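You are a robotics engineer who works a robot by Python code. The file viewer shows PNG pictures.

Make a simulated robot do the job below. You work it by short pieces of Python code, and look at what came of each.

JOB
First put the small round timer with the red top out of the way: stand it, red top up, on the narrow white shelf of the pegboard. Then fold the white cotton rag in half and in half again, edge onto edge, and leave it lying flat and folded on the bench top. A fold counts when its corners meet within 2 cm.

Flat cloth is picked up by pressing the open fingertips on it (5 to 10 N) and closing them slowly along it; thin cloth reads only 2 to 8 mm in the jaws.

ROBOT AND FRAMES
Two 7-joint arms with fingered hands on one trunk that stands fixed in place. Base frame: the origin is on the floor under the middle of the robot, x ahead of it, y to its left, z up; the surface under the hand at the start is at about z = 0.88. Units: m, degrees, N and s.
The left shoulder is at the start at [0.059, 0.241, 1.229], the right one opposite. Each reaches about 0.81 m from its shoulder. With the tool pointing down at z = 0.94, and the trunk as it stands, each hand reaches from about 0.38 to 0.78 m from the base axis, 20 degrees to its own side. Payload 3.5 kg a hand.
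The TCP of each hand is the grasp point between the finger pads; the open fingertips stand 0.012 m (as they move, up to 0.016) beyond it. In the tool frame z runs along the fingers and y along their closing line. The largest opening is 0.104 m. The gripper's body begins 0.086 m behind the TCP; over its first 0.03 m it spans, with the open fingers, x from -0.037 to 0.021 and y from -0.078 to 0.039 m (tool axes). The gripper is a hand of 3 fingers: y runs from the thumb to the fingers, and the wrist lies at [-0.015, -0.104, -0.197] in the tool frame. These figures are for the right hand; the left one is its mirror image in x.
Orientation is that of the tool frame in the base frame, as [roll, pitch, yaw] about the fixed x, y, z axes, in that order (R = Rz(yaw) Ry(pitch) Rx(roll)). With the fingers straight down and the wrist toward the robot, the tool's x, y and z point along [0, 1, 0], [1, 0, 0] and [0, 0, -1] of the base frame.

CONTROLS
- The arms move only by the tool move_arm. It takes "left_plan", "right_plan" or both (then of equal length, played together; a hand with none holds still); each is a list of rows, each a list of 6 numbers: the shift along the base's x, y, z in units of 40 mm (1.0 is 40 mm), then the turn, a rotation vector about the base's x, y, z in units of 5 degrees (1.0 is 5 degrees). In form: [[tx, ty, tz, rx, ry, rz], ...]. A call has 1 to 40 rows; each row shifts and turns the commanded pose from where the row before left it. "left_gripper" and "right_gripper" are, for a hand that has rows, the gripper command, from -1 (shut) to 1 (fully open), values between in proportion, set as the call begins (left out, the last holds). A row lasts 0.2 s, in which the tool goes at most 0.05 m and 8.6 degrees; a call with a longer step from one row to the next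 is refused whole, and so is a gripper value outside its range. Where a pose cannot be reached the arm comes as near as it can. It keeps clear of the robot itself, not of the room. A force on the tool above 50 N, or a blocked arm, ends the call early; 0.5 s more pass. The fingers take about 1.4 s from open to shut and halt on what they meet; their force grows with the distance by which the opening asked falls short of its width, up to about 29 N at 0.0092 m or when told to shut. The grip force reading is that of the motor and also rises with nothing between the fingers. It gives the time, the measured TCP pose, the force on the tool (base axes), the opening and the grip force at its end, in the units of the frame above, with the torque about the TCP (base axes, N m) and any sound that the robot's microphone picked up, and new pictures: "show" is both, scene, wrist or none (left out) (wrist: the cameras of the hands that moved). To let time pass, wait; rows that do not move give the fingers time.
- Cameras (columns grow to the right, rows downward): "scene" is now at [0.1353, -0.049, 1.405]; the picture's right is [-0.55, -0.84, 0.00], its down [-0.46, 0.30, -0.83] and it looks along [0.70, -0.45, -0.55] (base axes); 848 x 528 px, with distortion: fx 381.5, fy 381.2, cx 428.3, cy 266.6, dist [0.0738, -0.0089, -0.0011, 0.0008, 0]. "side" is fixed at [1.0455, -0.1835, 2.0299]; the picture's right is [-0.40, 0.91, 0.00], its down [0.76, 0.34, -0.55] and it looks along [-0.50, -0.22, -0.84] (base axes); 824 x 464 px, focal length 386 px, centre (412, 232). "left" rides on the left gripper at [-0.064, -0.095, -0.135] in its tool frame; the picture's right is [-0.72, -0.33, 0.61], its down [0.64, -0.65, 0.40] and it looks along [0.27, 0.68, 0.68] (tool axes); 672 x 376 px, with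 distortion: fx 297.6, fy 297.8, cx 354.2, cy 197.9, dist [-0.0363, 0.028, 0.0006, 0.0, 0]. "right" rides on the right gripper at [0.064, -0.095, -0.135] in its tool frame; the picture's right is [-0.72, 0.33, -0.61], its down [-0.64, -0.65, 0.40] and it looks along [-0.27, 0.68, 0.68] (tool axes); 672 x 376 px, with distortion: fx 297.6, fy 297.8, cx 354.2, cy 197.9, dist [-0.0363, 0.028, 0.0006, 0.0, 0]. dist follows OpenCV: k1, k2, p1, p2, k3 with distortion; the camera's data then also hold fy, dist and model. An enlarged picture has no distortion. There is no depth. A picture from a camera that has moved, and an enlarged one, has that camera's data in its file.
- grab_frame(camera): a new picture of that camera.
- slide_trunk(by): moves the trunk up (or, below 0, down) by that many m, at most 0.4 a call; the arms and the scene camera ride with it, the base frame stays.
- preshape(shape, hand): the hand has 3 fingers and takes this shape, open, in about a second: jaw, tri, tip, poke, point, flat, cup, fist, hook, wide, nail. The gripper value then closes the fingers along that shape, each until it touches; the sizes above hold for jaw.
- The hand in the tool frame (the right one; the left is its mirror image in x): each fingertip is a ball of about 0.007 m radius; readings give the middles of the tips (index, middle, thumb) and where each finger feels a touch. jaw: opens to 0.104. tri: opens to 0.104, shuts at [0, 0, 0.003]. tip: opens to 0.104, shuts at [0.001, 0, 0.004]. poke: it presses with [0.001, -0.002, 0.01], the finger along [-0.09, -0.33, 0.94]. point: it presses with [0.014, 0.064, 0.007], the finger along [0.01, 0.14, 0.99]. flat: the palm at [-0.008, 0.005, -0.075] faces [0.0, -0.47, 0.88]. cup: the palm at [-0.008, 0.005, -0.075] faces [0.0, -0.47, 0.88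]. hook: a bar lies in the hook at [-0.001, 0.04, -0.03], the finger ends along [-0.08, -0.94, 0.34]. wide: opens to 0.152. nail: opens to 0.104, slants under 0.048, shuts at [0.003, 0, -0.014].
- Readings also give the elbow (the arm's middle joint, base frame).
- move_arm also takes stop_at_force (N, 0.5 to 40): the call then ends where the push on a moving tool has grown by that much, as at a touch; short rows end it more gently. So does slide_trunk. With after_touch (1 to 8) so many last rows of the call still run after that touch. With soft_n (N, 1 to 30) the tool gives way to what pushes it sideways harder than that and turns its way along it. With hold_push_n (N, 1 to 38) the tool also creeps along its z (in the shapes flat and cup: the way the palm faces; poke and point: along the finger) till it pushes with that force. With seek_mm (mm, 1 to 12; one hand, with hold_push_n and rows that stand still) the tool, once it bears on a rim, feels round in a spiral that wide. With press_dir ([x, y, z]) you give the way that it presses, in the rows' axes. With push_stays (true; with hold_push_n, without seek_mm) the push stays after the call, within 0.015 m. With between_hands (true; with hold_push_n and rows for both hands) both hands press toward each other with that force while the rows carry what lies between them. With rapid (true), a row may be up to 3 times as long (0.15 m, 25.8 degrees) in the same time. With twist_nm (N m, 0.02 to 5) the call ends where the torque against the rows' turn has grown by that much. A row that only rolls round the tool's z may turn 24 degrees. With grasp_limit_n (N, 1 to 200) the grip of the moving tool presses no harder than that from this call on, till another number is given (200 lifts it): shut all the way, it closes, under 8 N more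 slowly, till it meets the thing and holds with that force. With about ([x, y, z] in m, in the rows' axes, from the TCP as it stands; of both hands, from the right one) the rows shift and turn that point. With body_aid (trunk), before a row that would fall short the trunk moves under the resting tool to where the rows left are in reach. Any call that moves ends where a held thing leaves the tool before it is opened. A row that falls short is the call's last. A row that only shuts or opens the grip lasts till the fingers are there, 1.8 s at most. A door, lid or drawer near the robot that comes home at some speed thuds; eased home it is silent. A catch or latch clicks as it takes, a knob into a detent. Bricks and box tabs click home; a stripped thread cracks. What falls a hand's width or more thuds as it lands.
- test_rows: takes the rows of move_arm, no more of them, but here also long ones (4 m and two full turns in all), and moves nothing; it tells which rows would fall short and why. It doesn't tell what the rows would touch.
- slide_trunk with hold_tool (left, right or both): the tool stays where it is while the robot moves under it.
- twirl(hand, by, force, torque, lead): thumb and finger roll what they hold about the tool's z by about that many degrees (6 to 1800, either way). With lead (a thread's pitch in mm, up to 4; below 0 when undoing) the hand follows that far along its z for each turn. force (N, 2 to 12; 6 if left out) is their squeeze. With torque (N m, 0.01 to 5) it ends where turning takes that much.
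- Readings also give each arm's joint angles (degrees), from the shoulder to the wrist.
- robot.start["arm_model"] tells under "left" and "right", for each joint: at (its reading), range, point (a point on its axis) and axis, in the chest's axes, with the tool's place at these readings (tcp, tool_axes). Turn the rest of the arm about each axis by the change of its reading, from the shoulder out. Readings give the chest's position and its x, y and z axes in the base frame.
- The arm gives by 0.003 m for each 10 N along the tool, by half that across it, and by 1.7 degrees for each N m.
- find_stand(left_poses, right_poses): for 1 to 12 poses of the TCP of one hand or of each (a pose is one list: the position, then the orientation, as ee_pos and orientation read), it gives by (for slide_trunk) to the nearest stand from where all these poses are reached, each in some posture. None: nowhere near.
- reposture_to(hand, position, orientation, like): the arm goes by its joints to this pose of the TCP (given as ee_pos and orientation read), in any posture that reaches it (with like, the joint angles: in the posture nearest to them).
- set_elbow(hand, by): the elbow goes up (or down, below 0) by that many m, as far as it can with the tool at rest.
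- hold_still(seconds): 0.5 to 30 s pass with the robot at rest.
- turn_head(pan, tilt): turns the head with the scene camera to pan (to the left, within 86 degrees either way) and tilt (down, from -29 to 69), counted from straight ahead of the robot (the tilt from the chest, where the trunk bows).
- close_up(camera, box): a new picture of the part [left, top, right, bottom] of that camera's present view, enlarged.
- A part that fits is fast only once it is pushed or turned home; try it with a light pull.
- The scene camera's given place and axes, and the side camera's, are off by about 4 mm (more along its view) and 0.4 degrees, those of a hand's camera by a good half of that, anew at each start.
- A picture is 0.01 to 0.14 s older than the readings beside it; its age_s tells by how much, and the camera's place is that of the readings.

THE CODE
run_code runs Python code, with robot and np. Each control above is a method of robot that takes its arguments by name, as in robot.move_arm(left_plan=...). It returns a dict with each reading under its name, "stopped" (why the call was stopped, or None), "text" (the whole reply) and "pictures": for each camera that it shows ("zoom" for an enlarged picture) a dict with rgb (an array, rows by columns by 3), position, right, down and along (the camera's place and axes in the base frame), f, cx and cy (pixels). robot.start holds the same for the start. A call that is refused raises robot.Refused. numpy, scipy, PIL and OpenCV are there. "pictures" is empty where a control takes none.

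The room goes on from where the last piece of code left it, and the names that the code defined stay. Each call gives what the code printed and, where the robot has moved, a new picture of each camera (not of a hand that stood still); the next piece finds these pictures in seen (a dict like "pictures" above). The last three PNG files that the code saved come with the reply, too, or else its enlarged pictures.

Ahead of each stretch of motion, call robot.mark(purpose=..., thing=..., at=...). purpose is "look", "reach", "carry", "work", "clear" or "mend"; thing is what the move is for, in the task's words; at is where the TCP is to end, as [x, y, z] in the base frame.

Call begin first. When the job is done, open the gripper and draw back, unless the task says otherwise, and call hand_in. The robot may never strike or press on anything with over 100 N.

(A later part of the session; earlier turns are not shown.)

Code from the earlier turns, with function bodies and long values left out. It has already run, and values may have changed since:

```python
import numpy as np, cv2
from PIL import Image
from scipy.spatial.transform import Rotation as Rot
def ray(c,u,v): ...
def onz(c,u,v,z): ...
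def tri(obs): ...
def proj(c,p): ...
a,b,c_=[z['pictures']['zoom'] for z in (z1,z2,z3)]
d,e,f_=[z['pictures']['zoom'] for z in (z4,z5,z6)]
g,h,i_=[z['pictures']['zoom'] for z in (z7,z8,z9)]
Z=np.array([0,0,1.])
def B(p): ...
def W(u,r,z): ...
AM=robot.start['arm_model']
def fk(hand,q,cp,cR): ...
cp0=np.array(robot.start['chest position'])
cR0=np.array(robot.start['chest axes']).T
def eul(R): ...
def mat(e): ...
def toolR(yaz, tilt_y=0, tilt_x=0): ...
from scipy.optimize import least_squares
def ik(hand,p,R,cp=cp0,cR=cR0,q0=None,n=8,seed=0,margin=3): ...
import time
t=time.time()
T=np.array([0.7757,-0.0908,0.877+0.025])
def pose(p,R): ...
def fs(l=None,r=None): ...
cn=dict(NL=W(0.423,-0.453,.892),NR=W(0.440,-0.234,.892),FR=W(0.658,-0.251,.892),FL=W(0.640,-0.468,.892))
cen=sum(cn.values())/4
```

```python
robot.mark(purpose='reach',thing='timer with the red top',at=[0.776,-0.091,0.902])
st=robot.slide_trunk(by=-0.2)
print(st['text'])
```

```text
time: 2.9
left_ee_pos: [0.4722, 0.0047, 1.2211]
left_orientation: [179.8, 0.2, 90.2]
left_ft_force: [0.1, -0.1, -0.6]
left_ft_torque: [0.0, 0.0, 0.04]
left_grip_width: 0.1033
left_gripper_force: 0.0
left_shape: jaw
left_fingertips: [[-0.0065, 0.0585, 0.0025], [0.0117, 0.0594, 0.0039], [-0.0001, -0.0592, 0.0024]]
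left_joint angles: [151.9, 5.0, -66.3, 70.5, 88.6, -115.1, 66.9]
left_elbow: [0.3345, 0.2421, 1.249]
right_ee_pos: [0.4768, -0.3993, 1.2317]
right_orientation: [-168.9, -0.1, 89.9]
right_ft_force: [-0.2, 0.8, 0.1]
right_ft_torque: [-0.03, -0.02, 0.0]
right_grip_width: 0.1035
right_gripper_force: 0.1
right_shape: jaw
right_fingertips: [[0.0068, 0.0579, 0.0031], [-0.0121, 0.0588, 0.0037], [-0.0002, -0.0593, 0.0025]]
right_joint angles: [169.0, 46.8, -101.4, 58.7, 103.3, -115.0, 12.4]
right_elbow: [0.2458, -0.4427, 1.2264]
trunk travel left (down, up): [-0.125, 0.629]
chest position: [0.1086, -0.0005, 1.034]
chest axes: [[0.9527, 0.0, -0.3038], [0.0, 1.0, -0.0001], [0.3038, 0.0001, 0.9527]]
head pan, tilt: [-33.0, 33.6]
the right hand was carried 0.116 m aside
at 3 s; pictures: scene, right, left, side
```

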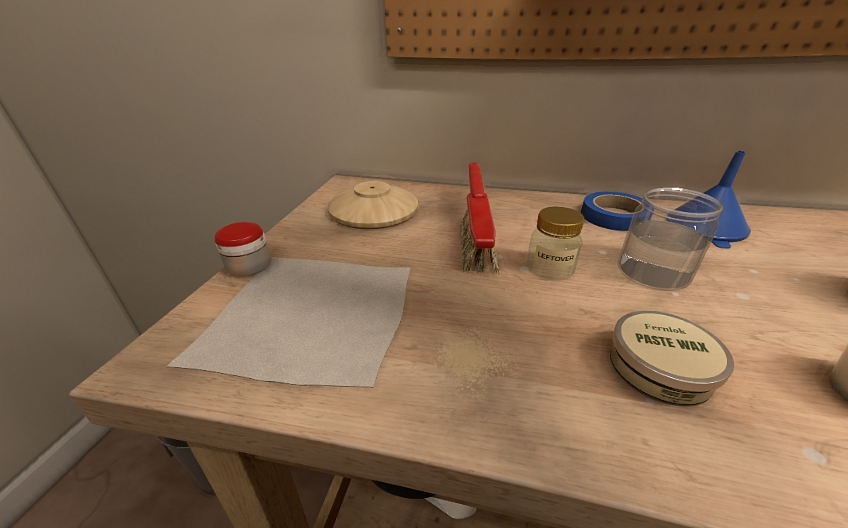

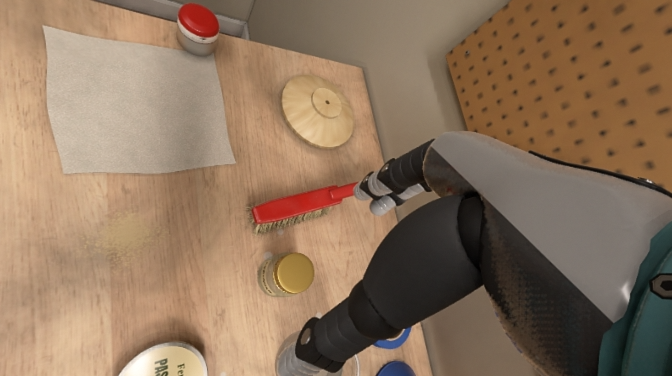

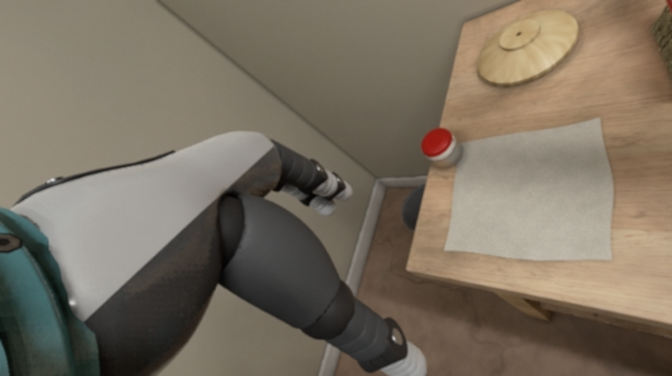

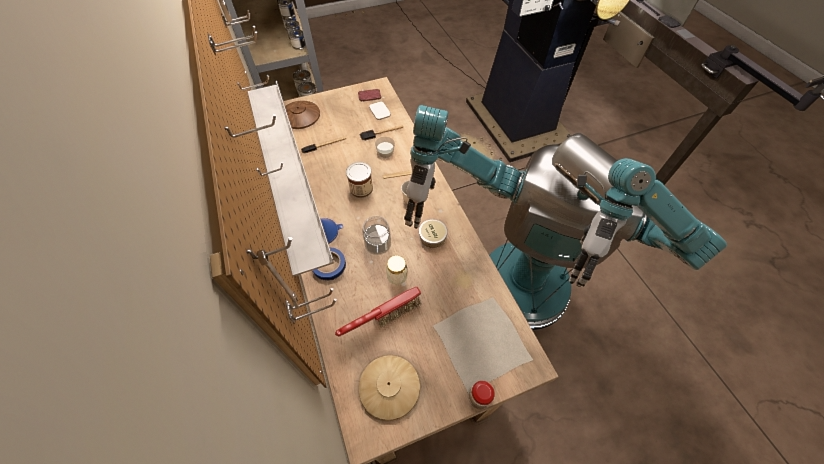

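```python
P1=dict(seen)
def cu(cam,box): return robot.close_up(camera=cam,box=[int(x) for x in box])['pictures']['zoom']
def around(cam,c,p,half):
    u,v=proj(c,p);H,Wd=c['rgb'].shape[:2]
    return cu(cam,[max(0,u-half),max(0,v-half*0.6),min(Wd,u+half),min(H,v+half*0.6)])
tz={}
for cam,half in (('scene',70),('right',60),('left',60),('side',60)):
    tz[cam]=around(cam,P1[cam],[0.776,-0.091,0.905],half)
def redc(c):
    im=c['rgb'].astype(float);m=(im[...,0]>2.2*im[...,1])&(im[...,0]>80)
    n,lab,stt,cc=cv2.connectedComponentsWithStats(m.astype(np.uint8));i=1+np.argmax(stt[1:,4])
    cnt=cv2.findContours((lab==i).astype(np.uint8),cv2.RETR_EXTERNAL,cv2.CHAIN_APPROX_NONE)[0][0]
    M=cv2.moments(cv2.convexHull(cnt));return M['m10']/M['m00'],M['m01']/M['m00']
obs=[(c,*redc(c)) for c in list(tz.values())+[a,c_,f_]]
print(tri(obs));print(tri([obs[1],obs[2],obs[5],obs[6]]))
def circ(c,cen,r,col,im):
    pts=np.array([proj(c,np.array(cen)+r*np.array([np.cos(t),np.sin(t),0])) for t in np.linspace(0,6.283,60)])
    cv2.polylines(im,[pts.round().astype(np.int32)],True,col,1)
cen=tri([obs[1],obs[2],obs[5],obs[6]])[0]
for n in ('scene','right','left'):
    im=tz[n]['rgb'].copy()
    for z in (0.877,0.907,0.922): circ(tz[n],[cen[0],cen[1],z],0.0315,(0,255,0),im)
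    Image.fromarray(im).save(f't_{n}.png')
```

```text
(array([ 0.7294, -0.1379,  0.9639]), [0.0549, 0.0288, 0.0533, 0.0684, 0.0537, 0.2918, 0.0555])
(array([ 0.5674, -0.189 ,  1.173 ]), [0.0326, 0.1171, 0.2058, 0.1214])
at 3 s; pictures: t_scene.png, t_right.png, t_left.png
```

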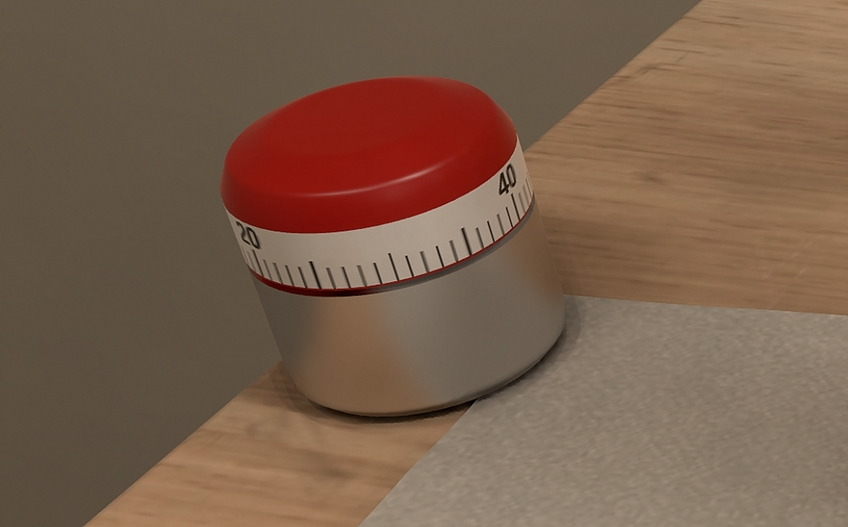

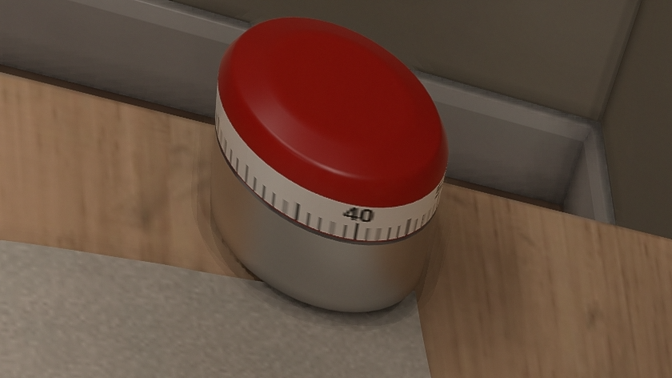

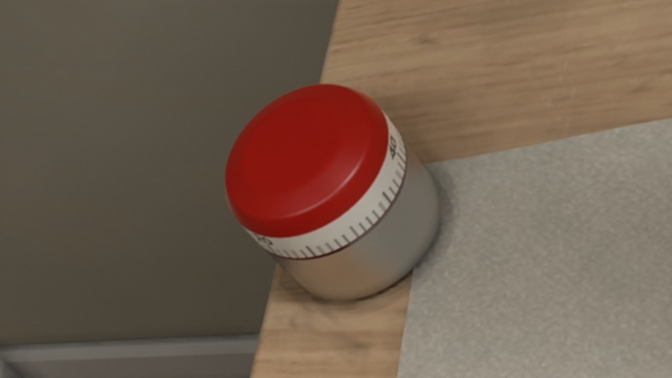

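```python
print(tri(obs[:5]+obs[6:]));cen,res=tri([obs[1],obs[2],obs[6]]);print(cen,res)
for n in ('scene','right','left'):
    im=tz[n]['rgb'].copy()
    for z in (0.877,0.907,0.922): circ(tz[n],[cen[0],cen[1],z],0.0315,(0,255,0),im)
    Image.fromarray(im).save(f't_{n}.png')
from scipy.spatial.transform import Slerp
def cur(st,hand): return np.array(st[hand+'_ee_pos']),mat(st[hand+'_orientation'])
def rows_from(poses):
    out=[]
    for (p0,R0),(p1,R1) in zip(poses[:-1],poses[1:]):
        out.append([float(x) for x in np.r_[(p1-p0)/0.04,np.degrees(Rot.from_matrix(R1@R0.T).as_rotvec())/5]])
    return out
def path(way,n=None,step=0.035,ang=6.5,ease=True):
    # smooth path through waypoints [(p,R),...]
    from scipy.interpolate import PchipInterpolator
    Ps=np.array([w[0] for w in way]);Rs=Rot.from_matrix([w[1] for w in way])
    seg=[max(np.linalg.norm(Ps[i+1]-Ps[i])/step,np.degrees((Rs[i+1]*Rs[i].inv()).magnitude())/ang,1e-3) for i in range(len(way)-1)]
    s=np.r_[0,np.cumsum(seg)]
    if n is None: n=int(np.ceil(s[-1]*(1.15 if ease else 1)))+(1 if ease else 0)
    t=np.linspace(0,1,n+1)
    if ease:
        w=np.minimum(1,np.minimum(np.arange(n)+1,n-np.arange(n))/2.5);t=np.r_[0,np.cumsum(w)]/w.sum()
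    t=np.clip(t*s[-1],0,s[-1])
    return list(zip(PchipInterpolator(s,Ps)(t),Slerp(s,Rs)(t).as_matrix()))
cp1=np.array(st['chest position']);cR1=np.array(st['chest axes']).T
T=np.array([cen[0],cen[1],0.877+0.025])
for phi in (10,20,30,40):
    Rg=toolR(phi-90,62)
    pre=T-Rg[:,2]*0.085+Z*0.01
    p0,R0=cur(st,'right')
    ps=path([(p0,R0),(pre,Rg),(T,Rg)])
    r=robot.test_rows(right_plan=rows_from(ps));print(phi,len(ps),r['text'])
print(r.keys())
```

```text
(array([ 0.7758, -0.0888,  0.9328]), [0.0038, 0.002, 0.0023, 0.0055, 0.0024, 0.0007])
[ 0.775  -0.0883  0.9311] [0.0004, 0.0006, 0.001]
10 24 every row is in reach
right fingertips at the last pose, as now bent (base frame): [[0.791, -0.145, 0.905], [0.785, -0.147, 0.889], [0.767, -0.03, 0.9]]
20 22 every row is in reach
right fingertips at the last pose, as now bent (base frame): [[0.801, -0.141, 0.905], [0.795, -0.144, 0.89], [0.757, -0.032, 0.9]]
30 21 every row is in reach
right fingertips at the last pose, as now bent (base frame): [[0.81, -0.136, 0.905], [0.804, -0.14, 0.89], [0.748, -0.036, 0.9]]
40 20 every row is in reach
right fingertips at the last pose, as now bent (base frame): [[0.817, -0.129, 0.905], [0.813, -0.135, 0.889], [0.739, -0.042, 0.9]]
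dict_keys(['stopped', 'text', 'every row is in reach', 'right fingertips at the last pose, as now bent (base frame)', 'pictures'])
at 3 s; pictures: scene, side, t_scene.png, t_right.png, t_left.png
```

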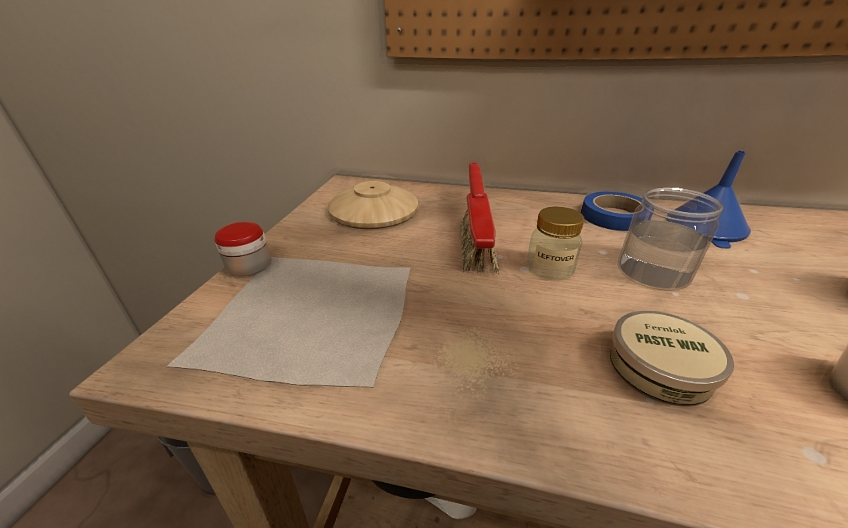

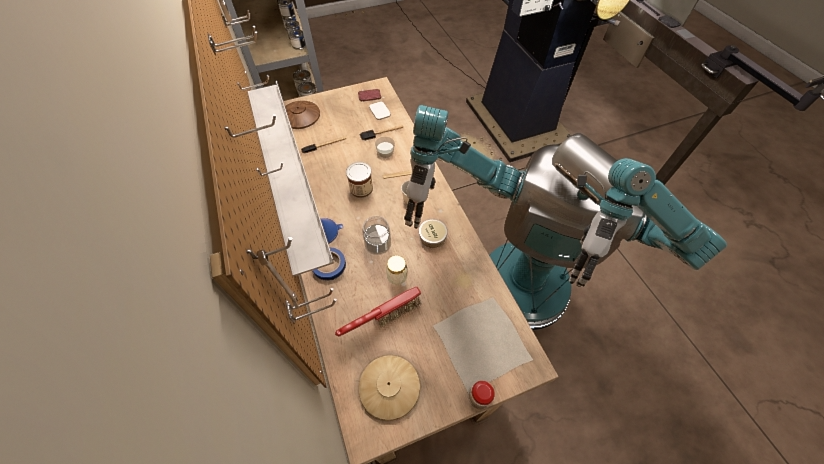

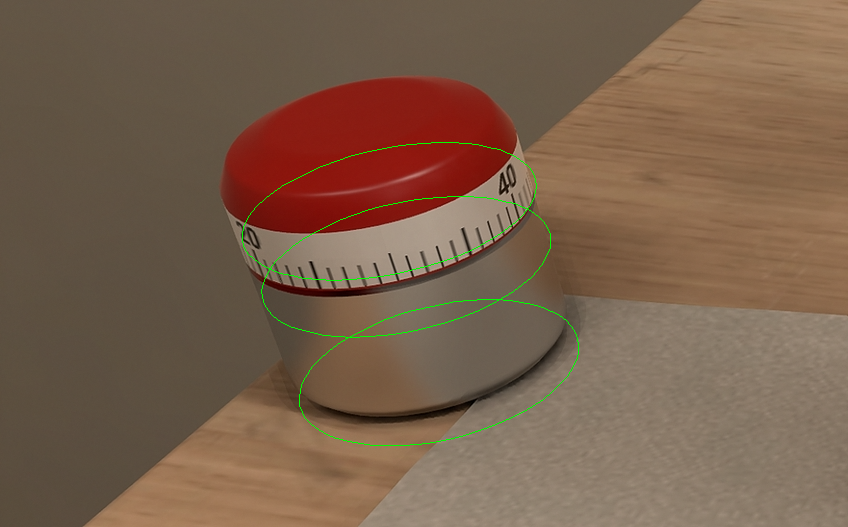

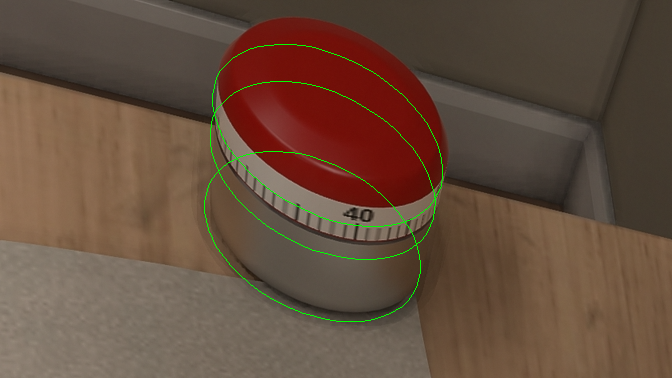

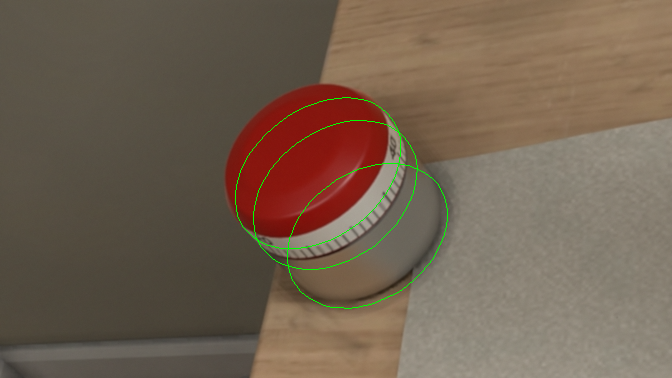

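```python
T=np.array([0.7755,-0.0885,0.904]);Rg=toolR(20-90,62)
pre=T-Rg[:,2]*0.09+Z*0.015
def follow(hand,ps,q,cp,cR,every=3):
    q=np.array(q,float);out=[]
    for i,(p,R) in enumerate(ps):
        e,q=ik(hand,p,R,cp,cR,q0=q,margin=0)[0];pts=fk(hand,q,cp,cR)[2];out.append((q,pts))
        if i%every==0 or i==len(ps)-1: print(i,round(e,1),q.round(0),'elb',pts[3].round(3),'wr',pts[5].round(3))
    return out
p0,R0=cur(st,'right')
psA=path([(p0,R0),(pre,Rg)])
oA=follow('right',psA+[(T,Rg)],st['right_joint angles'],cp1,cR1)
Rs_=toolR(-35-90,62);Sp=W(0.928,0.10,1.228+0.026)
psB=path([(T,Rg),(T+Z*0.06,Rg),(W(0.72,-0.25,1.17),toolR(-5-90,62)),(W(0.82,0.05,1.30),Rs_),(Sp+Z*0.04,Rs_),(Sp,Rs_)])
oB=follow('right',psB,oA[-1][0],cp1,cR1)
for r_ in (0.0,0.05,0.1,0.15):
  for phi in (-45,-35,-25):
    Rs_=toolR(phi-90,62);Sp=W(0.928,r_,1.228+0.026)
    ps=path([(p0,R0),(pre,Rg),(T,Rg),(T+Z*0.06,Rg),(W(0.72,-0.25,1.17),toolR(-5-90,62)),(W(0.82,r_-0.03,1.30),Rs_),(Sp+Z*0.035,Rs_),(Sp,Rs_)],n=38,ease=False)
    print(r_,phi,robot.test_rows(right_plan=rows_from(ps))['text'].split('\nright finger')[0])
```

```text
0 0.0 [ 169.   47. -101.   59.  103. -115.   13.] elb [ 0.242 -0.441  1.225] wr [ 0.412 -0.415  1.445]
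3 0.0 [ 167.   53. -101.   76.  104. -103.   34.] elb [ 0.237 -0.467  1.198] wr [ 0.416 -0.388  1.398]
6 0.0 [ 162.   59. -102.   96.   97.  -88.   63.] elb [ 0.237 -0.484  1.172] wr [ 0.422 -0.342  1.328]
9 0.0 [ 157.   58. -106.  110.   83.  -77.   95.] elb [ 0.254 -0.482  1.161] wr [ 0.431 -0.284  1.253]
12 0.0 [ 148.   50. -108.  117.   62.  -75.  131.] elb [ 0.299 -0.454  1.159] wr [ 0.446 -0.217  1.174]
15 0.0 [ 136.   36. -110.  114.   45.  -83.  163.] elb [ 0.363 -0.394  1.142] wr [ 0.47  -0.14   1.096]
18 0.0 [117.  25. -99. 104.  30. -95. 172.] elb [ 0.409 -0.344  1.071] wr [ 0.495 -0.079  1.041]
19 0.0 [ 110.   14. -102.   80.   25.  -82.  171.] elb [ 0.427 -0.288  1.035] wr [ 0.569 -0.052  0.983]
0 0.0 [ 110.   14. -102.   80.   25.  -82.  171.] elb [ 0.427 -0.288  1.035] wr [ 0.569 -0.052  0.983]
3 0.0 [116.  14. -99.  80.  31. -84. 165.] elb [ 0.424 -0.289  1.068] wr [ 0.57  -0.051  1.049]
6 0.0 [123.  16. -95.  81.  36. -92. 162.] elb [ 0.415 -0.299  1.103] wr [ 0.564 -0.061  1.116]
9 0.0 [129.  25. -93.  87.  40. -99. 158.] elb [ 0.393 -0.345  1.131] wr [ 0.546 -0.114  1.174]
12 0.0 [ 135.   36.  -92.   91.   43. -104.  153.] elb [ 0.36  -0.393  1.149] wr [ 0.525 -0.18   1.224]
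15 0.0 [ 141.   42.  -92.   91.   44. -108.  147.] elb [ 0.33  -0.422  1.161] wr [ 0.507 -0.233  1.269]
18 0.0 [ 148.   48.  -92.   88.   43. -112.  140.] elb [ 0.299 -0.445  1.173] wr [ 0.479 -0.285  1.315]
21 0.0 [ 155.   52.  -94.   83.   39. -114.  131.] elb [ 0.27  -0.46   1.181] wr [ 0.454 -0.341  1.355]
24 0.0 [ 159.   53.  -96.   72.   33. -110.  124.] elb [ 0.257 -0.466  1.184] wr [ 0.45  -0.404  1.378]
27 0.0 [156.  49. -98.  45.  31. -91. 116.] elb [ 0.276 -0.45   1.189] wr [ 0.478 -0.498  1.378]
30 6.3 [149.  32. -91.   2.  29. -69. 105.] elb [ 0.332 -0.376  1.206] wr [ 0.502 -0.54   1.356]
31 12.6 [147.  32. -82.   2.  21. -69. 106.] elb [ 0.333 -0.378  1.204] wr [ 0.508 -0.543  1.346]
0.0 -45 right hand would fall short: row 36, 37 (row 36: the arm is stretched; short by 0.043 m and 0.0 degrees; no clear posture reaches the last pose from here; it does with the tool turned by [-8.0, -22.0, 19.0] degrees about the base axes; with body_aid the robot looks for a place from which the rows are in reach)
0.0 -35 right hand would fall short: row 36, 37 (row 36: the arm is stretched; short by 0.009 m and 0.0 degrees; another posture of the arm reaches the last pose; with body_aid the robot looks for a place from which the rows are in reach)
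0.0 -25 right hand would fall short: row 37 (row 37: the arm is stretched; short by 0.01 m and 0.0 degrees; another posture of the arm reaches the last pose; with body_aid the robot looks for a place from which the rows are in reach)
0.05 -45 right hand would fall short: row 36, 37, 38 (row 36: the arm is stretched; short by 0.017 m and 0.0 degrees; the last pose is in reach with the trunk moved by 0.05 m; with body_aid the robot looks for a place from which the rows are in reach)
0.05 -35 right hand would fall short: row 37 (row 37: the arm is stretched; short by 0.015 m and 0.0 degrees; another posture of the arm reaches the last pose; with body_aid the robot looks for a place from which the rows are in reach)
0.05 -25 every row is in reach
0.1 -45 right hand would fall short: row 37 (row 37: the arm is stretched; short by 0.029 m and 0.0 degrees; another posture of the arm reaches the last pose; with body_aid the robot looks for a place from which the rows are in reach)
0.1 -35 right hand would fall short: row 37 (row 37: the arm is stretched; short by 0.004 m and 0.0 degrees; another posture of the arm reaches the last pose; with body_aid the robot looks for a place from which the rows are in reach)
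0.1 -25 every row is in reach
0.15 -45 right hand would fall short: row 37 (row 37: the arm is stretched; short by 0.021 m and 0.0 degrees; another posture of the arm reaches the last pose; with body_aid the robot looks for a place from which the rows are in reach)
0.15 -35 every row is in reach
0.15 -25 every row is in reach
at 3 s; pictures: scene, side
```

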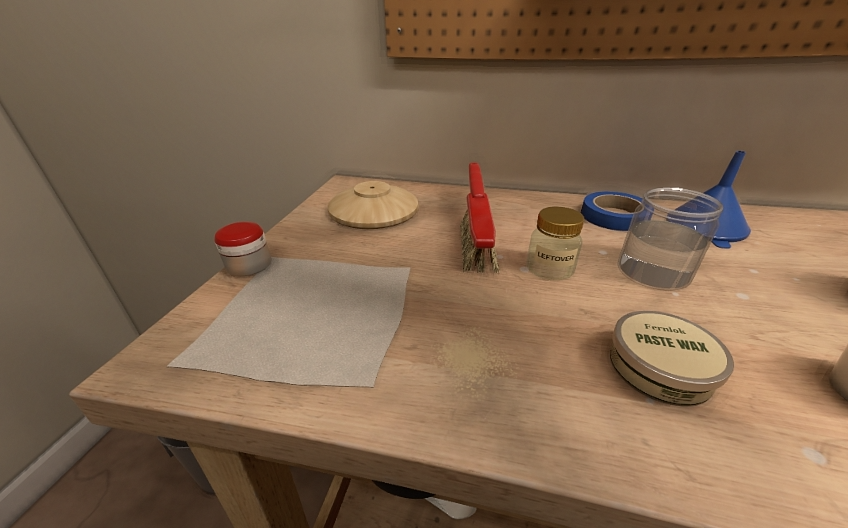

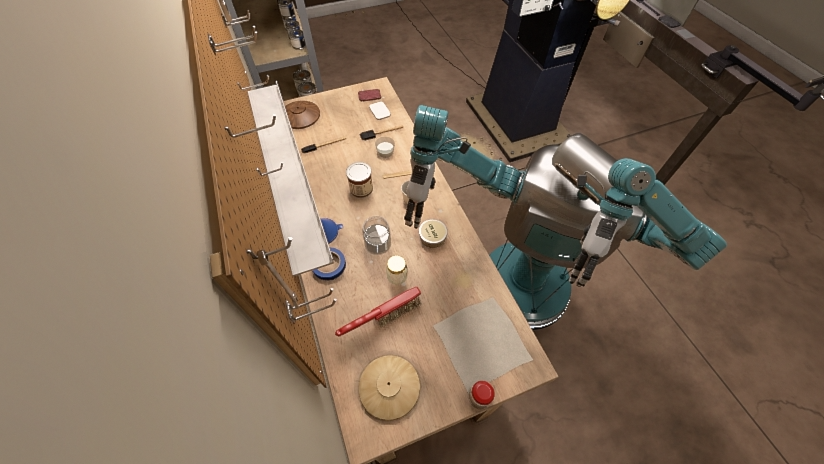

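```python
Rg=toolR(35-90,66)
pre=T-Rg[:,2]*0.075+Z*0.015
p0,R0=cur(st,'right')
psA=path([(p0,R0),(pre,Rg)])
oA=follow('right',psA+[(T,Rg)],st['right_joint angles'],cp1,cR1,every=6)
Rs_=toolR(-28-90,66);Sp=W(0.928,0.12,1.228+0.026)
ps=path([(p0,R0),(pre,Rg),(T,Rg),(T+Z*0.06,Rg),(W(0.72,-0.25,1.17),toolR(0-90,66)),(W(0.82,0.08,1.30),Rs_),(Sp+Z*0.04,Rs_),(Sp,Rs_)],n=38,ease=False)
tt=robot.test_rows(right_plan=rows_from(ps))['text'];print(tt)
if tt.startswith('every'):
    robot.mark(purpose='reach',thing='timer with the red top',at=[float(x) for x in T])
    st=robot.move_arm(right_plan=rows_from(psA),right_gripper=1)
    print(st['text'])
```

```text
0 0.0 [ 169.   47. -101.   59.  103. -115.   13.] elb [ 0.242 -0.441  1.225] wr [ 0.412 -0.415  1.445]
6 0.0 [ 160.   60. -102.   94.  100.  -84.   59.] elb [ 0.24  -0.488  1.162] wr [ 0.435 -0.358  1.316]
12 0.0 [ 140.   55. -107.  115.   57.  -60.  127.] elb [ 0.297 -0.472  1.126] wr [ 0.468 -0.251  1.142]
18 0.0 [ 111.   24. -106.   88.   18.  -65.  172.] elb [ 0.415 -0.338  1.037] wr [ 0.563 -0.11   0.97 ]
every row is in reach
right fingertips at the last pose, as now bent (base frame): [[0.55, -0.794, 1.257], [0.544, -0.793, 1.241], [0.601, -0.69, 1.252]]
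time: 6.8
left_ee_pos: [0.4731, 0.004, 1.2194]
left_orientation: [179.9, 0.1, 90.2]
left_ft_force: [-1.1, 0.8, -0.9]
left_ft_torque: [0.02, 0.01, 0.0]
left_grip_width: 0.1033
left_gripper_force: 0.0
left_shape: jaw
left_fingertips: [[-0.0065, 0.0585, 0.0025], [0.0117, 0.0594, 0.0039], [-0.0001, -0.0592, 0.0024]]
left_joint angles: [152.5, 4.7, -66.1, 69.7, 88.6, -115.4, 66.4]
left_elbow: [0.3361, 0.2384, 1.2441]
right_ee_pos: [0.7196, -0.126, 0.9487]
right_orientation: [179.4, -65.8, 35.7]
right_ft_force: [0.7, 0.6, -1.1]
right_ft_torque: [-0.01, -0.01, -0.01]
right_grip_width: 0.1037
right_gripper_force: 0.0
right_shape: jaw
right_fingertips: [[0.0068, 0.0579, 0.0031], [-0.0121, 0.0588, 0.0037], [-0.0002, -0.0593, 0.0025]]
right_joint angles: [109.8, 37.4, -94.0, 107.9, 19.3, -74.5, 162.8]
right_elbow: [0.3893, -0.3999, 1.033]
right joints allow a turn about the tool's z of: [90.0, -110.0]
trunk travel left (down, up): [-0.125, 0.629]
chest position: [0.111, -0.0012, 1.0304]
chest axes: [[0.9511, 0.0001, -0.3088], [0.0, 1.0, 0.0001], [0.3088, 0.0, 0.9511]]
head pan, tilt: [-33.0, 33.6]
at 7 s; pictures: scene, right, side
```

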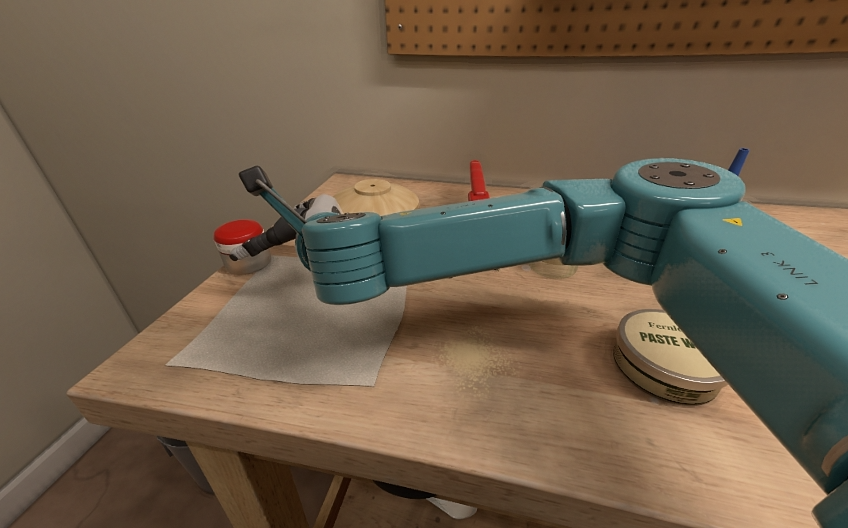

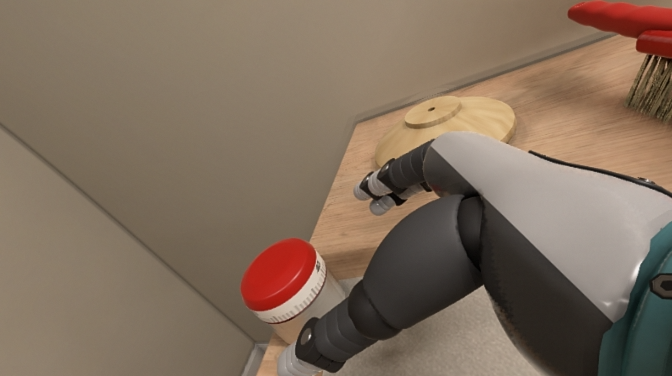

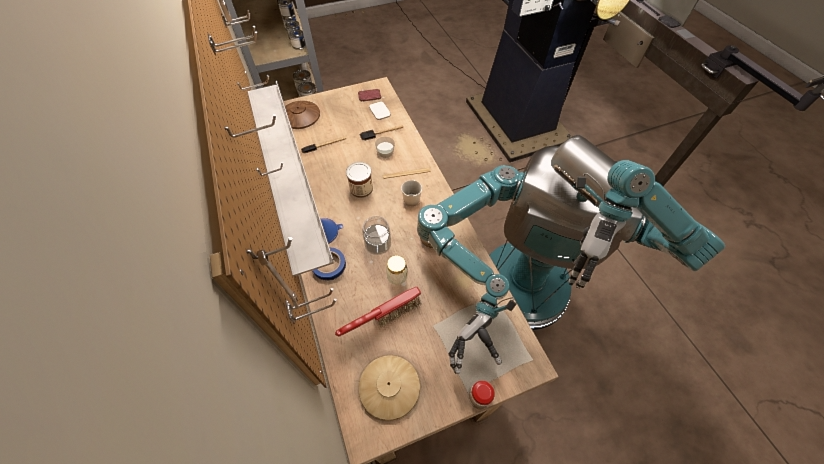

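```python
c=seen['right'];cc=dict(c);im=c['rgb'].copy();im[:,400:]=0;cc['rgb']=im
o=(c,*redc(cc));print(o[1:],proj(c,[0.7755,-0.0885,0.9311]));pt,res=tri([obs[1],obs[2],o]);print(pt,res)
if np.linalg.norm(pt[:2]-T[:2])<0.004:
    T=np.array([pt[0],pt[1],0.904])
    st=robot.move_arm(right_plan=rows_from(path([(pre,Rg),(T,Rg)],n=6)))
    print(st['text'])
    if not st['stopped'] and np.linalg.norm(np.array(st['right_ee_pos'])-T)<0.004:
        st=robot.move_arm(right_plan=[[0]*6],right_gripper=-1,grasp_limit_n=14,show='both')
        print(st['text'])
```

```text
(277.50771689497714, 273.79479452054795) [280.9375 272.8426]
[ 0.7741 -0.0876  0.9322] [0.0009, 0.0008, 0.0016]
time: 8.4
left_ee_pos: [0.4727, 0.004, 1.2196]
left_orientation: [179.9, 0.2, 90.2]
left_ft_force: [-0.9, 0.1, -0.5]
left_ft_torque: [-0.04, 0.0, 0.0]
left_grip_width: 0.1033
left_gripper_force: 0.1
left_shape: jaw
left_fingertips: [[-0.0065, 0.0585, 0.0025], [0.0117, 0.0594, 0.0039], [-0.0001, -0.0592, 0.0024]]
left_joint angles: [152.2, 4.8, -66.2, 70.0, 88.6, -115.3, 66.6]
left_elbow: [0.3397, 0.2399, 1.2478]
right_ee_pos: [0.7762, -0.0883, 0.904]
right_orientation: [179.7, -65.8, 35.6]
right_ft_force: [-0.2, 0.0, 0.5]
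right_ft_torque: [0.02, 0.01, 0.0]
right_grip_width: 0.1037
right_gripper_force: 0.2
right_shape: jaw
right_fingertips: [[0.0068, 0.0579, 0.0031], [-0.0121, 0.0588, 0.0037], [-0.0002, -0.0593, 0.0025]]
right_joint angles: [93.5, 24.9, -79.8, 88.1, 8.8, -68.7, 152.9]
right_elbow: [0.4046, -0.3406, 0.9587]
right joints allow a turn about the tool's z of: [140.0, -90.0]
trunk travel left (down, up): [-0.125, 0.629]
chest position: [0.1099, 0.0009, 1.0325]
chest axes: [[0.9518, 0.0, -0.3067], [0.0, 1.0, 0.0], [0.3067, 0.0, 0.9518]]
head pan, tilt: [-33.0, 33.6]
time: 10.7
left_ee_pos: [0.4726, 0.0041, 1.2197]
left_orientation: [179.9, 0.2, 90.2]
left_ft_force: [-0.3, -0.1, 0.0]
left_mean force: [-0.12, 0.1, -0.09]
left_ft_torque: [-0.03, -0.02, 0.0]
left_grip_width: 0.1033
left_gripper_force: 0.0
left_shape: jaw
left_fingertips: [[-0.0065, 0.0585, 0.0025], [0.0117, 0.0594, 0.0039], [-0.0001, -0.0592, 0.0024]]
left_joint angles: [152.2, 4.8, -66.2, 70.0, 88.6, -115.3, 66.6]
left_elbow: [0.3397, 0.2399, 1.2478]
right_ee_pos: [0.776, -0.088, 0.9041]
right_orientation: [179.7, -65.8, 35.6]
right_ft_force: [0.8, 0.4, -0.5]
right_mean force: [0.09, -0.01, 0.05]
right_ft_torque: [-0.01, 0.02, -0.02]
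right_grip_width: 0.0558
right_gripper_force: 13.7
right_shape: jaw
right_fingertips: [[0.0056, 0.0352, 0.0039], [-0.0116, 0.0374, 0.004], [-0.0003, -0.0354, 0.0034]]
right_touch: [[0.0049, 0.031, 0.0034], [-0.0109, 0.032, 0.0036], [0.0002, -0.0301, 0.0018]]
right_joint angles: [93.5, 24.9, -79.8, 88.2, 8.9, -68.7, 153.0]
right_elbow: [0.4046, -0.3406, 0.9587]
right joints allow a turn about the tool's z of: [140.0, -90.0]
trunk travel left (down, up): [-0.125, 0.629]
chest position: [0.1099, 0.0009, 1.0325]
chest axes: [[0.9518, 0.0, -0.3066], [0.0, 1.0, 0.0], [0.3066, 0.0, 0.9518]]
head pan, tilt: [-33.0, 33.6]
at 11 s; pictures: scene, right, side
```

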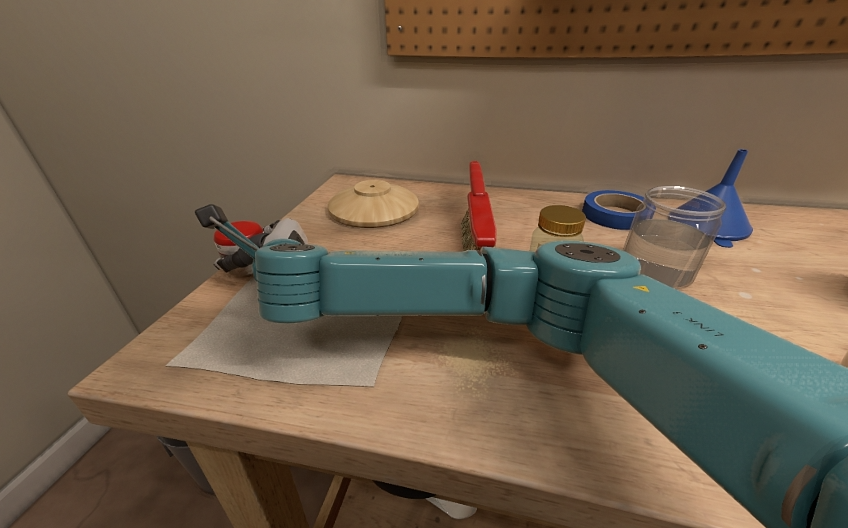

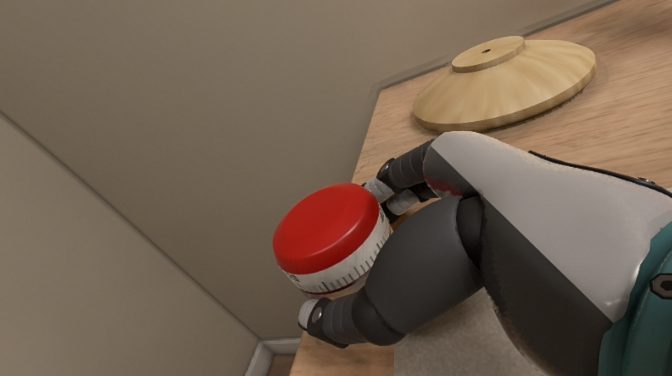

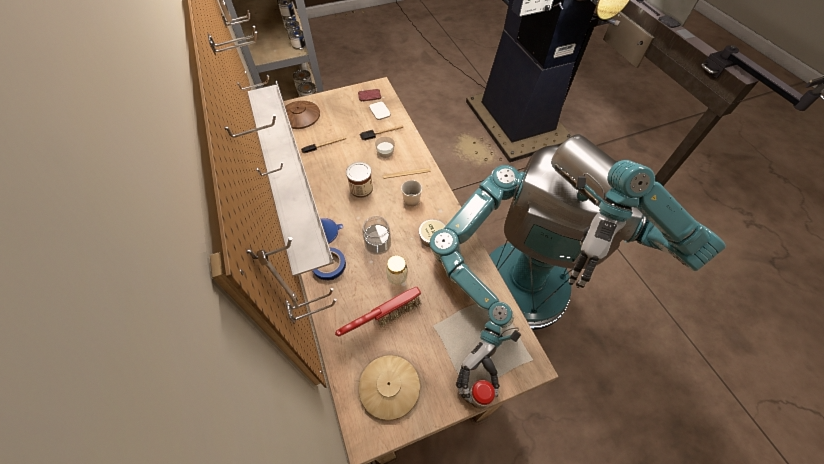

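```python
def brief(st,hands=('right',)):
    print('t',st['time'],'stopped',st['stopped'])
    for h_ in hands:
        print(h_,{k[len(h_)+1:]:v for k,v in st.items() if k.startswith(h_+'_') and k.split('_',1)[1] in('ee_pos','orientation','ft_force','mean force','grip_width','gripper_force','touch','joint angles','elbow','fingertips')})
    ex=[l for l in st['text'].split('\n') if not l.startswith(('left_','right_','time','trunk','chest','head','right joints','left joints'))]
    if ex: print(ex)
Rs_=toolR(-28-90,66);Sp=W(0.928,0.12,1.228+0.026)
robot.mark(purpose='carry',thing='timer with the red top',at=[float(x) for x in Sp])
L1=T+[0.01,-0.03,0.17];RL1=toolR(28-90,66)
st=robot.move_arm(right_plan=rows_from(path([(T,Rg),(T+Z*0.05,Rg),(L1,RL1)])))
brief(st)
```

```text
t 12.6 stopped None
right {'ee_pos': [0.7814, -0.116, 1.0749], 'orientation': [179.3, -65.9, 28.7], 'ft_force': [0.7, 0.0, -1.4], 'grip_width': 0.0552, 'gripper_force': 14.4, 'fingertips': [[0.0047, 0.0348, 0.0041], [-0.0107, 0.0357, 0.0045], [-0.0003, -0.0354, 0.0034]], 'touch': [[0.0051, 0.0313, 0.0029], [-0.0116, 0.0311, 0.0039], [-0.0005, -0.0296, 0.0013]], 'joint angles': [111.2, 22.3, -72.3, 83.0, 24.4, -80.9, 140.7], 'elbow': [0.419, -0.33, 1.0499]}
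at 13 s; pictures: scene, right, side
```

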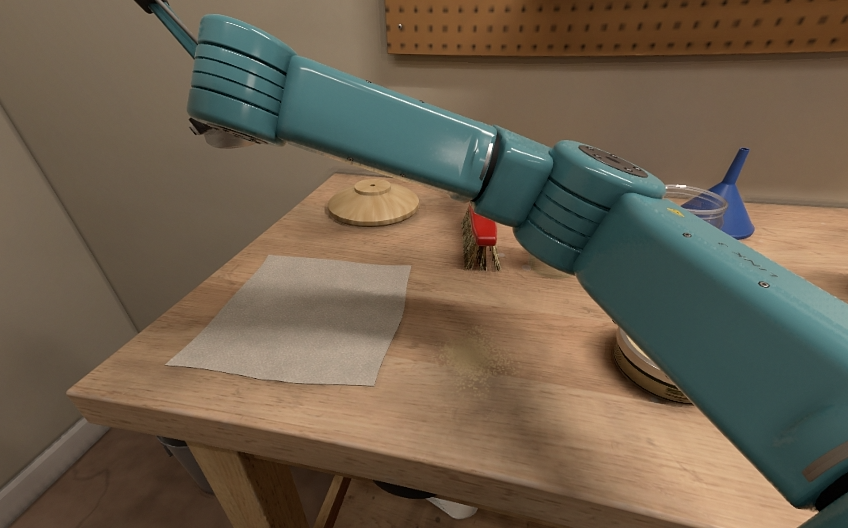

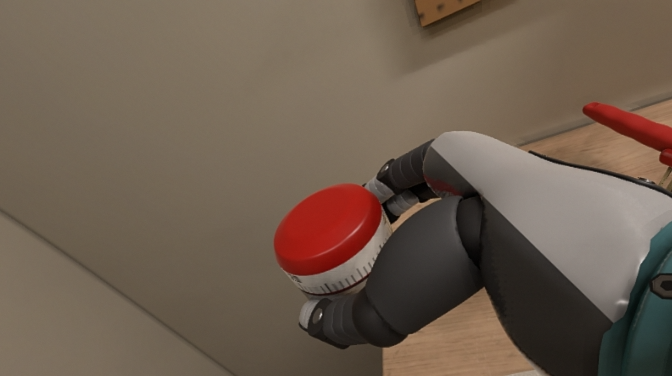

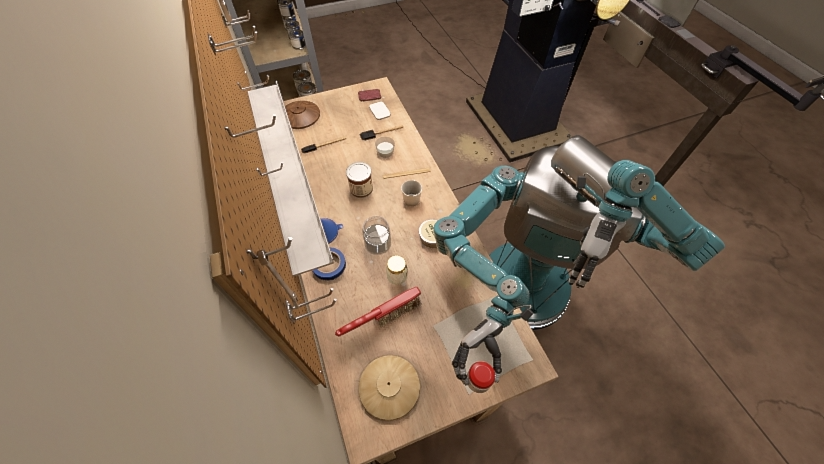

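```python
P2=dict(seen)
H1=W(0.885,0.12,1.295)
ps=path([(L1,RL1),(W(0.73,-0.24,1.215),toolR(3-90,66)),(W(0.80,0.0,1.295),toolR(-20-90,66)),(H1,Rs_)])
tt=robot.test_rows(right_plan=rows_from(ps+[(W(0.931,0.12,1.285),Rs_),(Sp,Rs_)]))['text'];print(len(ps),tt)
if tt.startswith('every'):
    st=robot.move_arm(right_plan=rows_from(ps));brief(st)
```

```text
25 every row is in reach
right fingertips at the last pose, as now bent (base frame): [[0.561, -0.775, 1.256], [0.555, -0.773, 1.241], [0.591, -0.712, 1.252]]
t 17.8 stopped None
right {'ee_pos': [0.5463, -0.7113, 1.2932], 'orientation': [180.0, -65.6, -27.9], 'ft_force': [-0.3, 1.2, -1.8], 'grip_width': 0.0544, 'gripper_force': 13.8, 'fingertips': [[0.006, 0.034, 0.0052], [-0.0107, 0.0357, 0.0045], [-0.0003, -0.0354, 0.0034]], 'touch': [[0.0048, 0.0301, 0.0034], [-0.0106, 0.0312, 0.0044], [-0.0001, -0.0293, 0.0002]], 'joint angles': [141.9, 59.0, -64.3, 57.7, 15.9, -90.7, 104.3], 'elbow': [0.2708, -0.4899, 1.1389]}
at 18 s; pictures: scene, right, side
```

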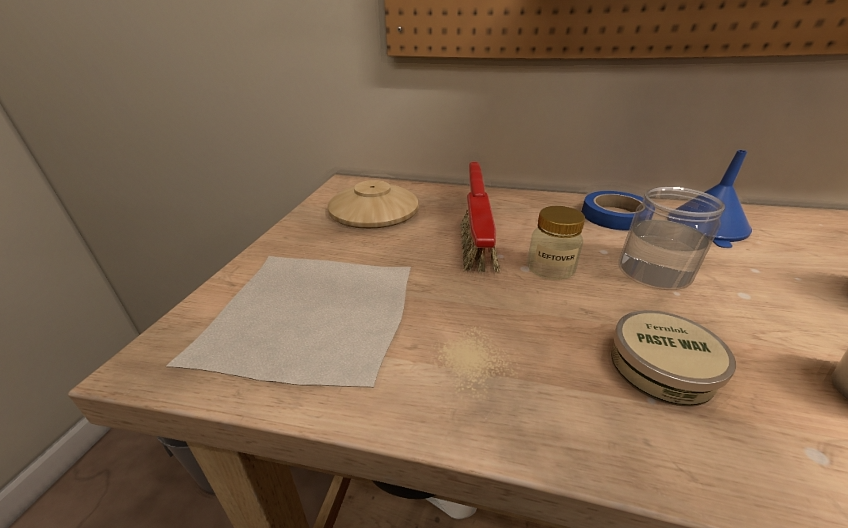

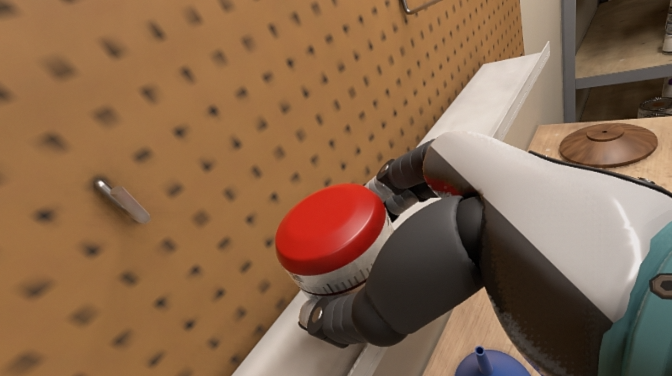

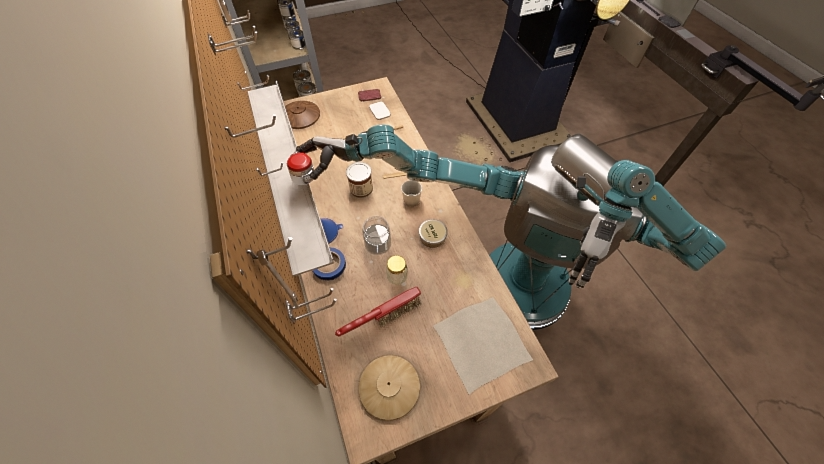

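```python
P3=dict(seen);c=P3['right']
p,res=tri([(c,549,41),(h,385,43)]);print('lip far end',B(p),res)
p,res=tri([(c,484,64),(h,327,64)]);print('back far end',B(p),res)
for z in (1.22,1.23):
    print(z,[B(onz(c,u,v,z)) for u,v in ((232,375),(297,295),(424,138),(484,64))])
for z in (1.235,1.245):
    print(z,[B(onz(c,u,v,z)) for u,v in ((349,375),(366,347),(495,136),(549,41))])
zz=cu('right',[200,230,440,376])
zs=cu('side',[260,130,350,200])
print(B(np.array(st['right_ee_pos'])))
```

```text
lip far end [0.8815 0.5989 1.2364] [0.0018, 0.0018]
back far end [0.9805 0.6013 1.2214] [0.002, 0.002]
1.22 [array([0.985 , 0.0273, 1.22  ]), array([0.9845, 0.1056, 1.22  ]), array([0.9835, 0.368 , 1.22  ]), array([0.9821, 0.6096, 1.22  ])]
1.23 [array([0.9735, 0.0288, 1.23  ]), array([0.9731, 0.1029, 1.23  ]), array([0.9722, 0.3515, 1.23  ]), array([0.9708, 0.5804, 1.23  ])]
1.235 [array([0.8833, 0.0741, 1.235 ]), array([0.8832, 0.0931, 1.235 ]), array([0.8796, 0.3404, 1.235 ]), array([0.8815, 0.6065, 1.235 ])]
1.245 [array([0.8766, 0.073 , 1.245 ]), array([0.8766, 0.0909, 1.245 ]), array([0.8732, 0.3241, 1.245 ]), array([0.875 , 0.5749, 1.245 ])]
[0.8893 0.1167 1.2932]
at 18 s; pictures: 165_zoom.png, 166_zoom.png
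```

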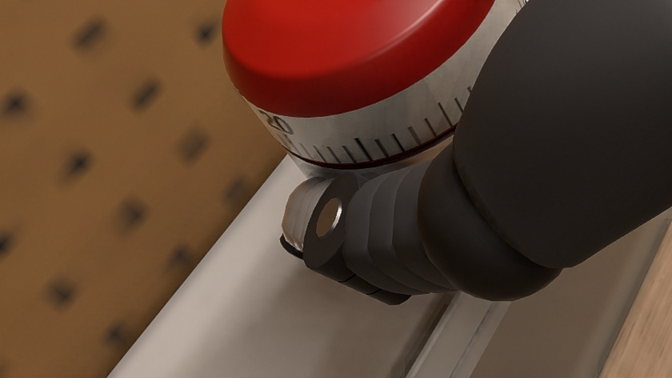

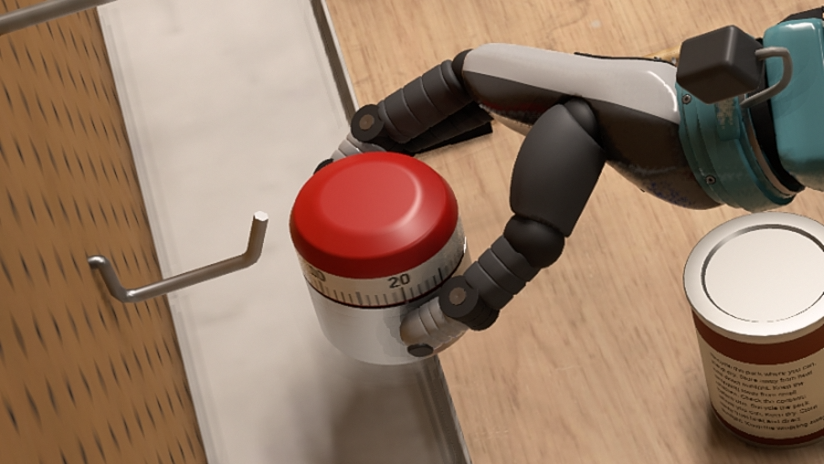

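```python
p0,R0=cur(st,'right')
tg=W(0.930,0.118,1.262)
ps=path([(p0,Rs_),(W(0.922,0.118,1.283),Rs_),(tg,Rs_)],n=6)
robot.mark(purpose='carry',thing='timer with the red top',at=[float(x) for x in W(0.93,0.118,1.247)])
st=robot.move_arm(right_plan=rows_from(ps));brief(st);print(B(np.array(st['right_ee_pos'])))
if 0.922<B(np.array(st['right_ee_pos']))[0]<0.94:
    st=robot.move_arm(right_plan=[[0,0,-0.06,0,0,0]]*11,stop_at_force=2.5);brief(st);print(B(np.array(st['right_ee_pos'])))
```

```text
t 19.5 stopped None
right {'ee_pos': [0.5709, -0.7405, 1.2621], 'orientation': [179.8, -65.8, -28.0], 'ft_force': [0.2, 0.2, -2.0], 'grip_width': 0.0544, 'gripper_force': 14.2, 'fingertips': [[0.006, 0.034, 0.0052], [-0.0107, 0.0357, 0.0045], [-0.0003, -0.0354, 0.0034]], 'touch': [[0.0049, 0.03, 0.0031], [-0.0105, 0.0305, 0.0039], [0.0004, -0.0306, 0.0007]], 'joint angles': [139.3, 59.1, -67.4, 51.1, 17.8, -82.2, 107.1], 'elbow': [0.2728, -0.4868, 1.1286]}
[0.9273 0.1199 1.2621]
t 21.3 stopped stopped in row 7 (right hand): the force on the tool changed by as much as was asked; the commanded pose now lies on the row's line, as far along as the tool got
right {'ee_pos': [0.5699, -0.7408, 1.252], 'orientation': [179.6, -65.6, -27.5], 'ft_force': [-0.4, 0.0, -0.8], 'grip_width': 0.0542, 'gripper_force': 14.1, 'fingertips': [[0.006, 0.034, 0.0052], [-0.0107, 0.0357, 0.0045], [0.0002, -0.0355, 0.0034]], 'touch': [[0.0057, 0.0303, 0.0034], [-0.0108, 0.031, 0.0041], [-0.0003, -0.0306, 0.0009]], 'joint angles': [137.5, 61.0, -66.8, 54.1, 18.3, -82.9, 108.2], 'elbow': [0.2707, -0.4936, 1.1198]}
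["stopped in row 7 (right hand): the force on the tool changed by as much as was asked; the commanded pose now lies on the row's line, as far along as the tool got"]
[0.9268 0.1208 1.252 ]
at 21 s; pictures: scene, right, side
```

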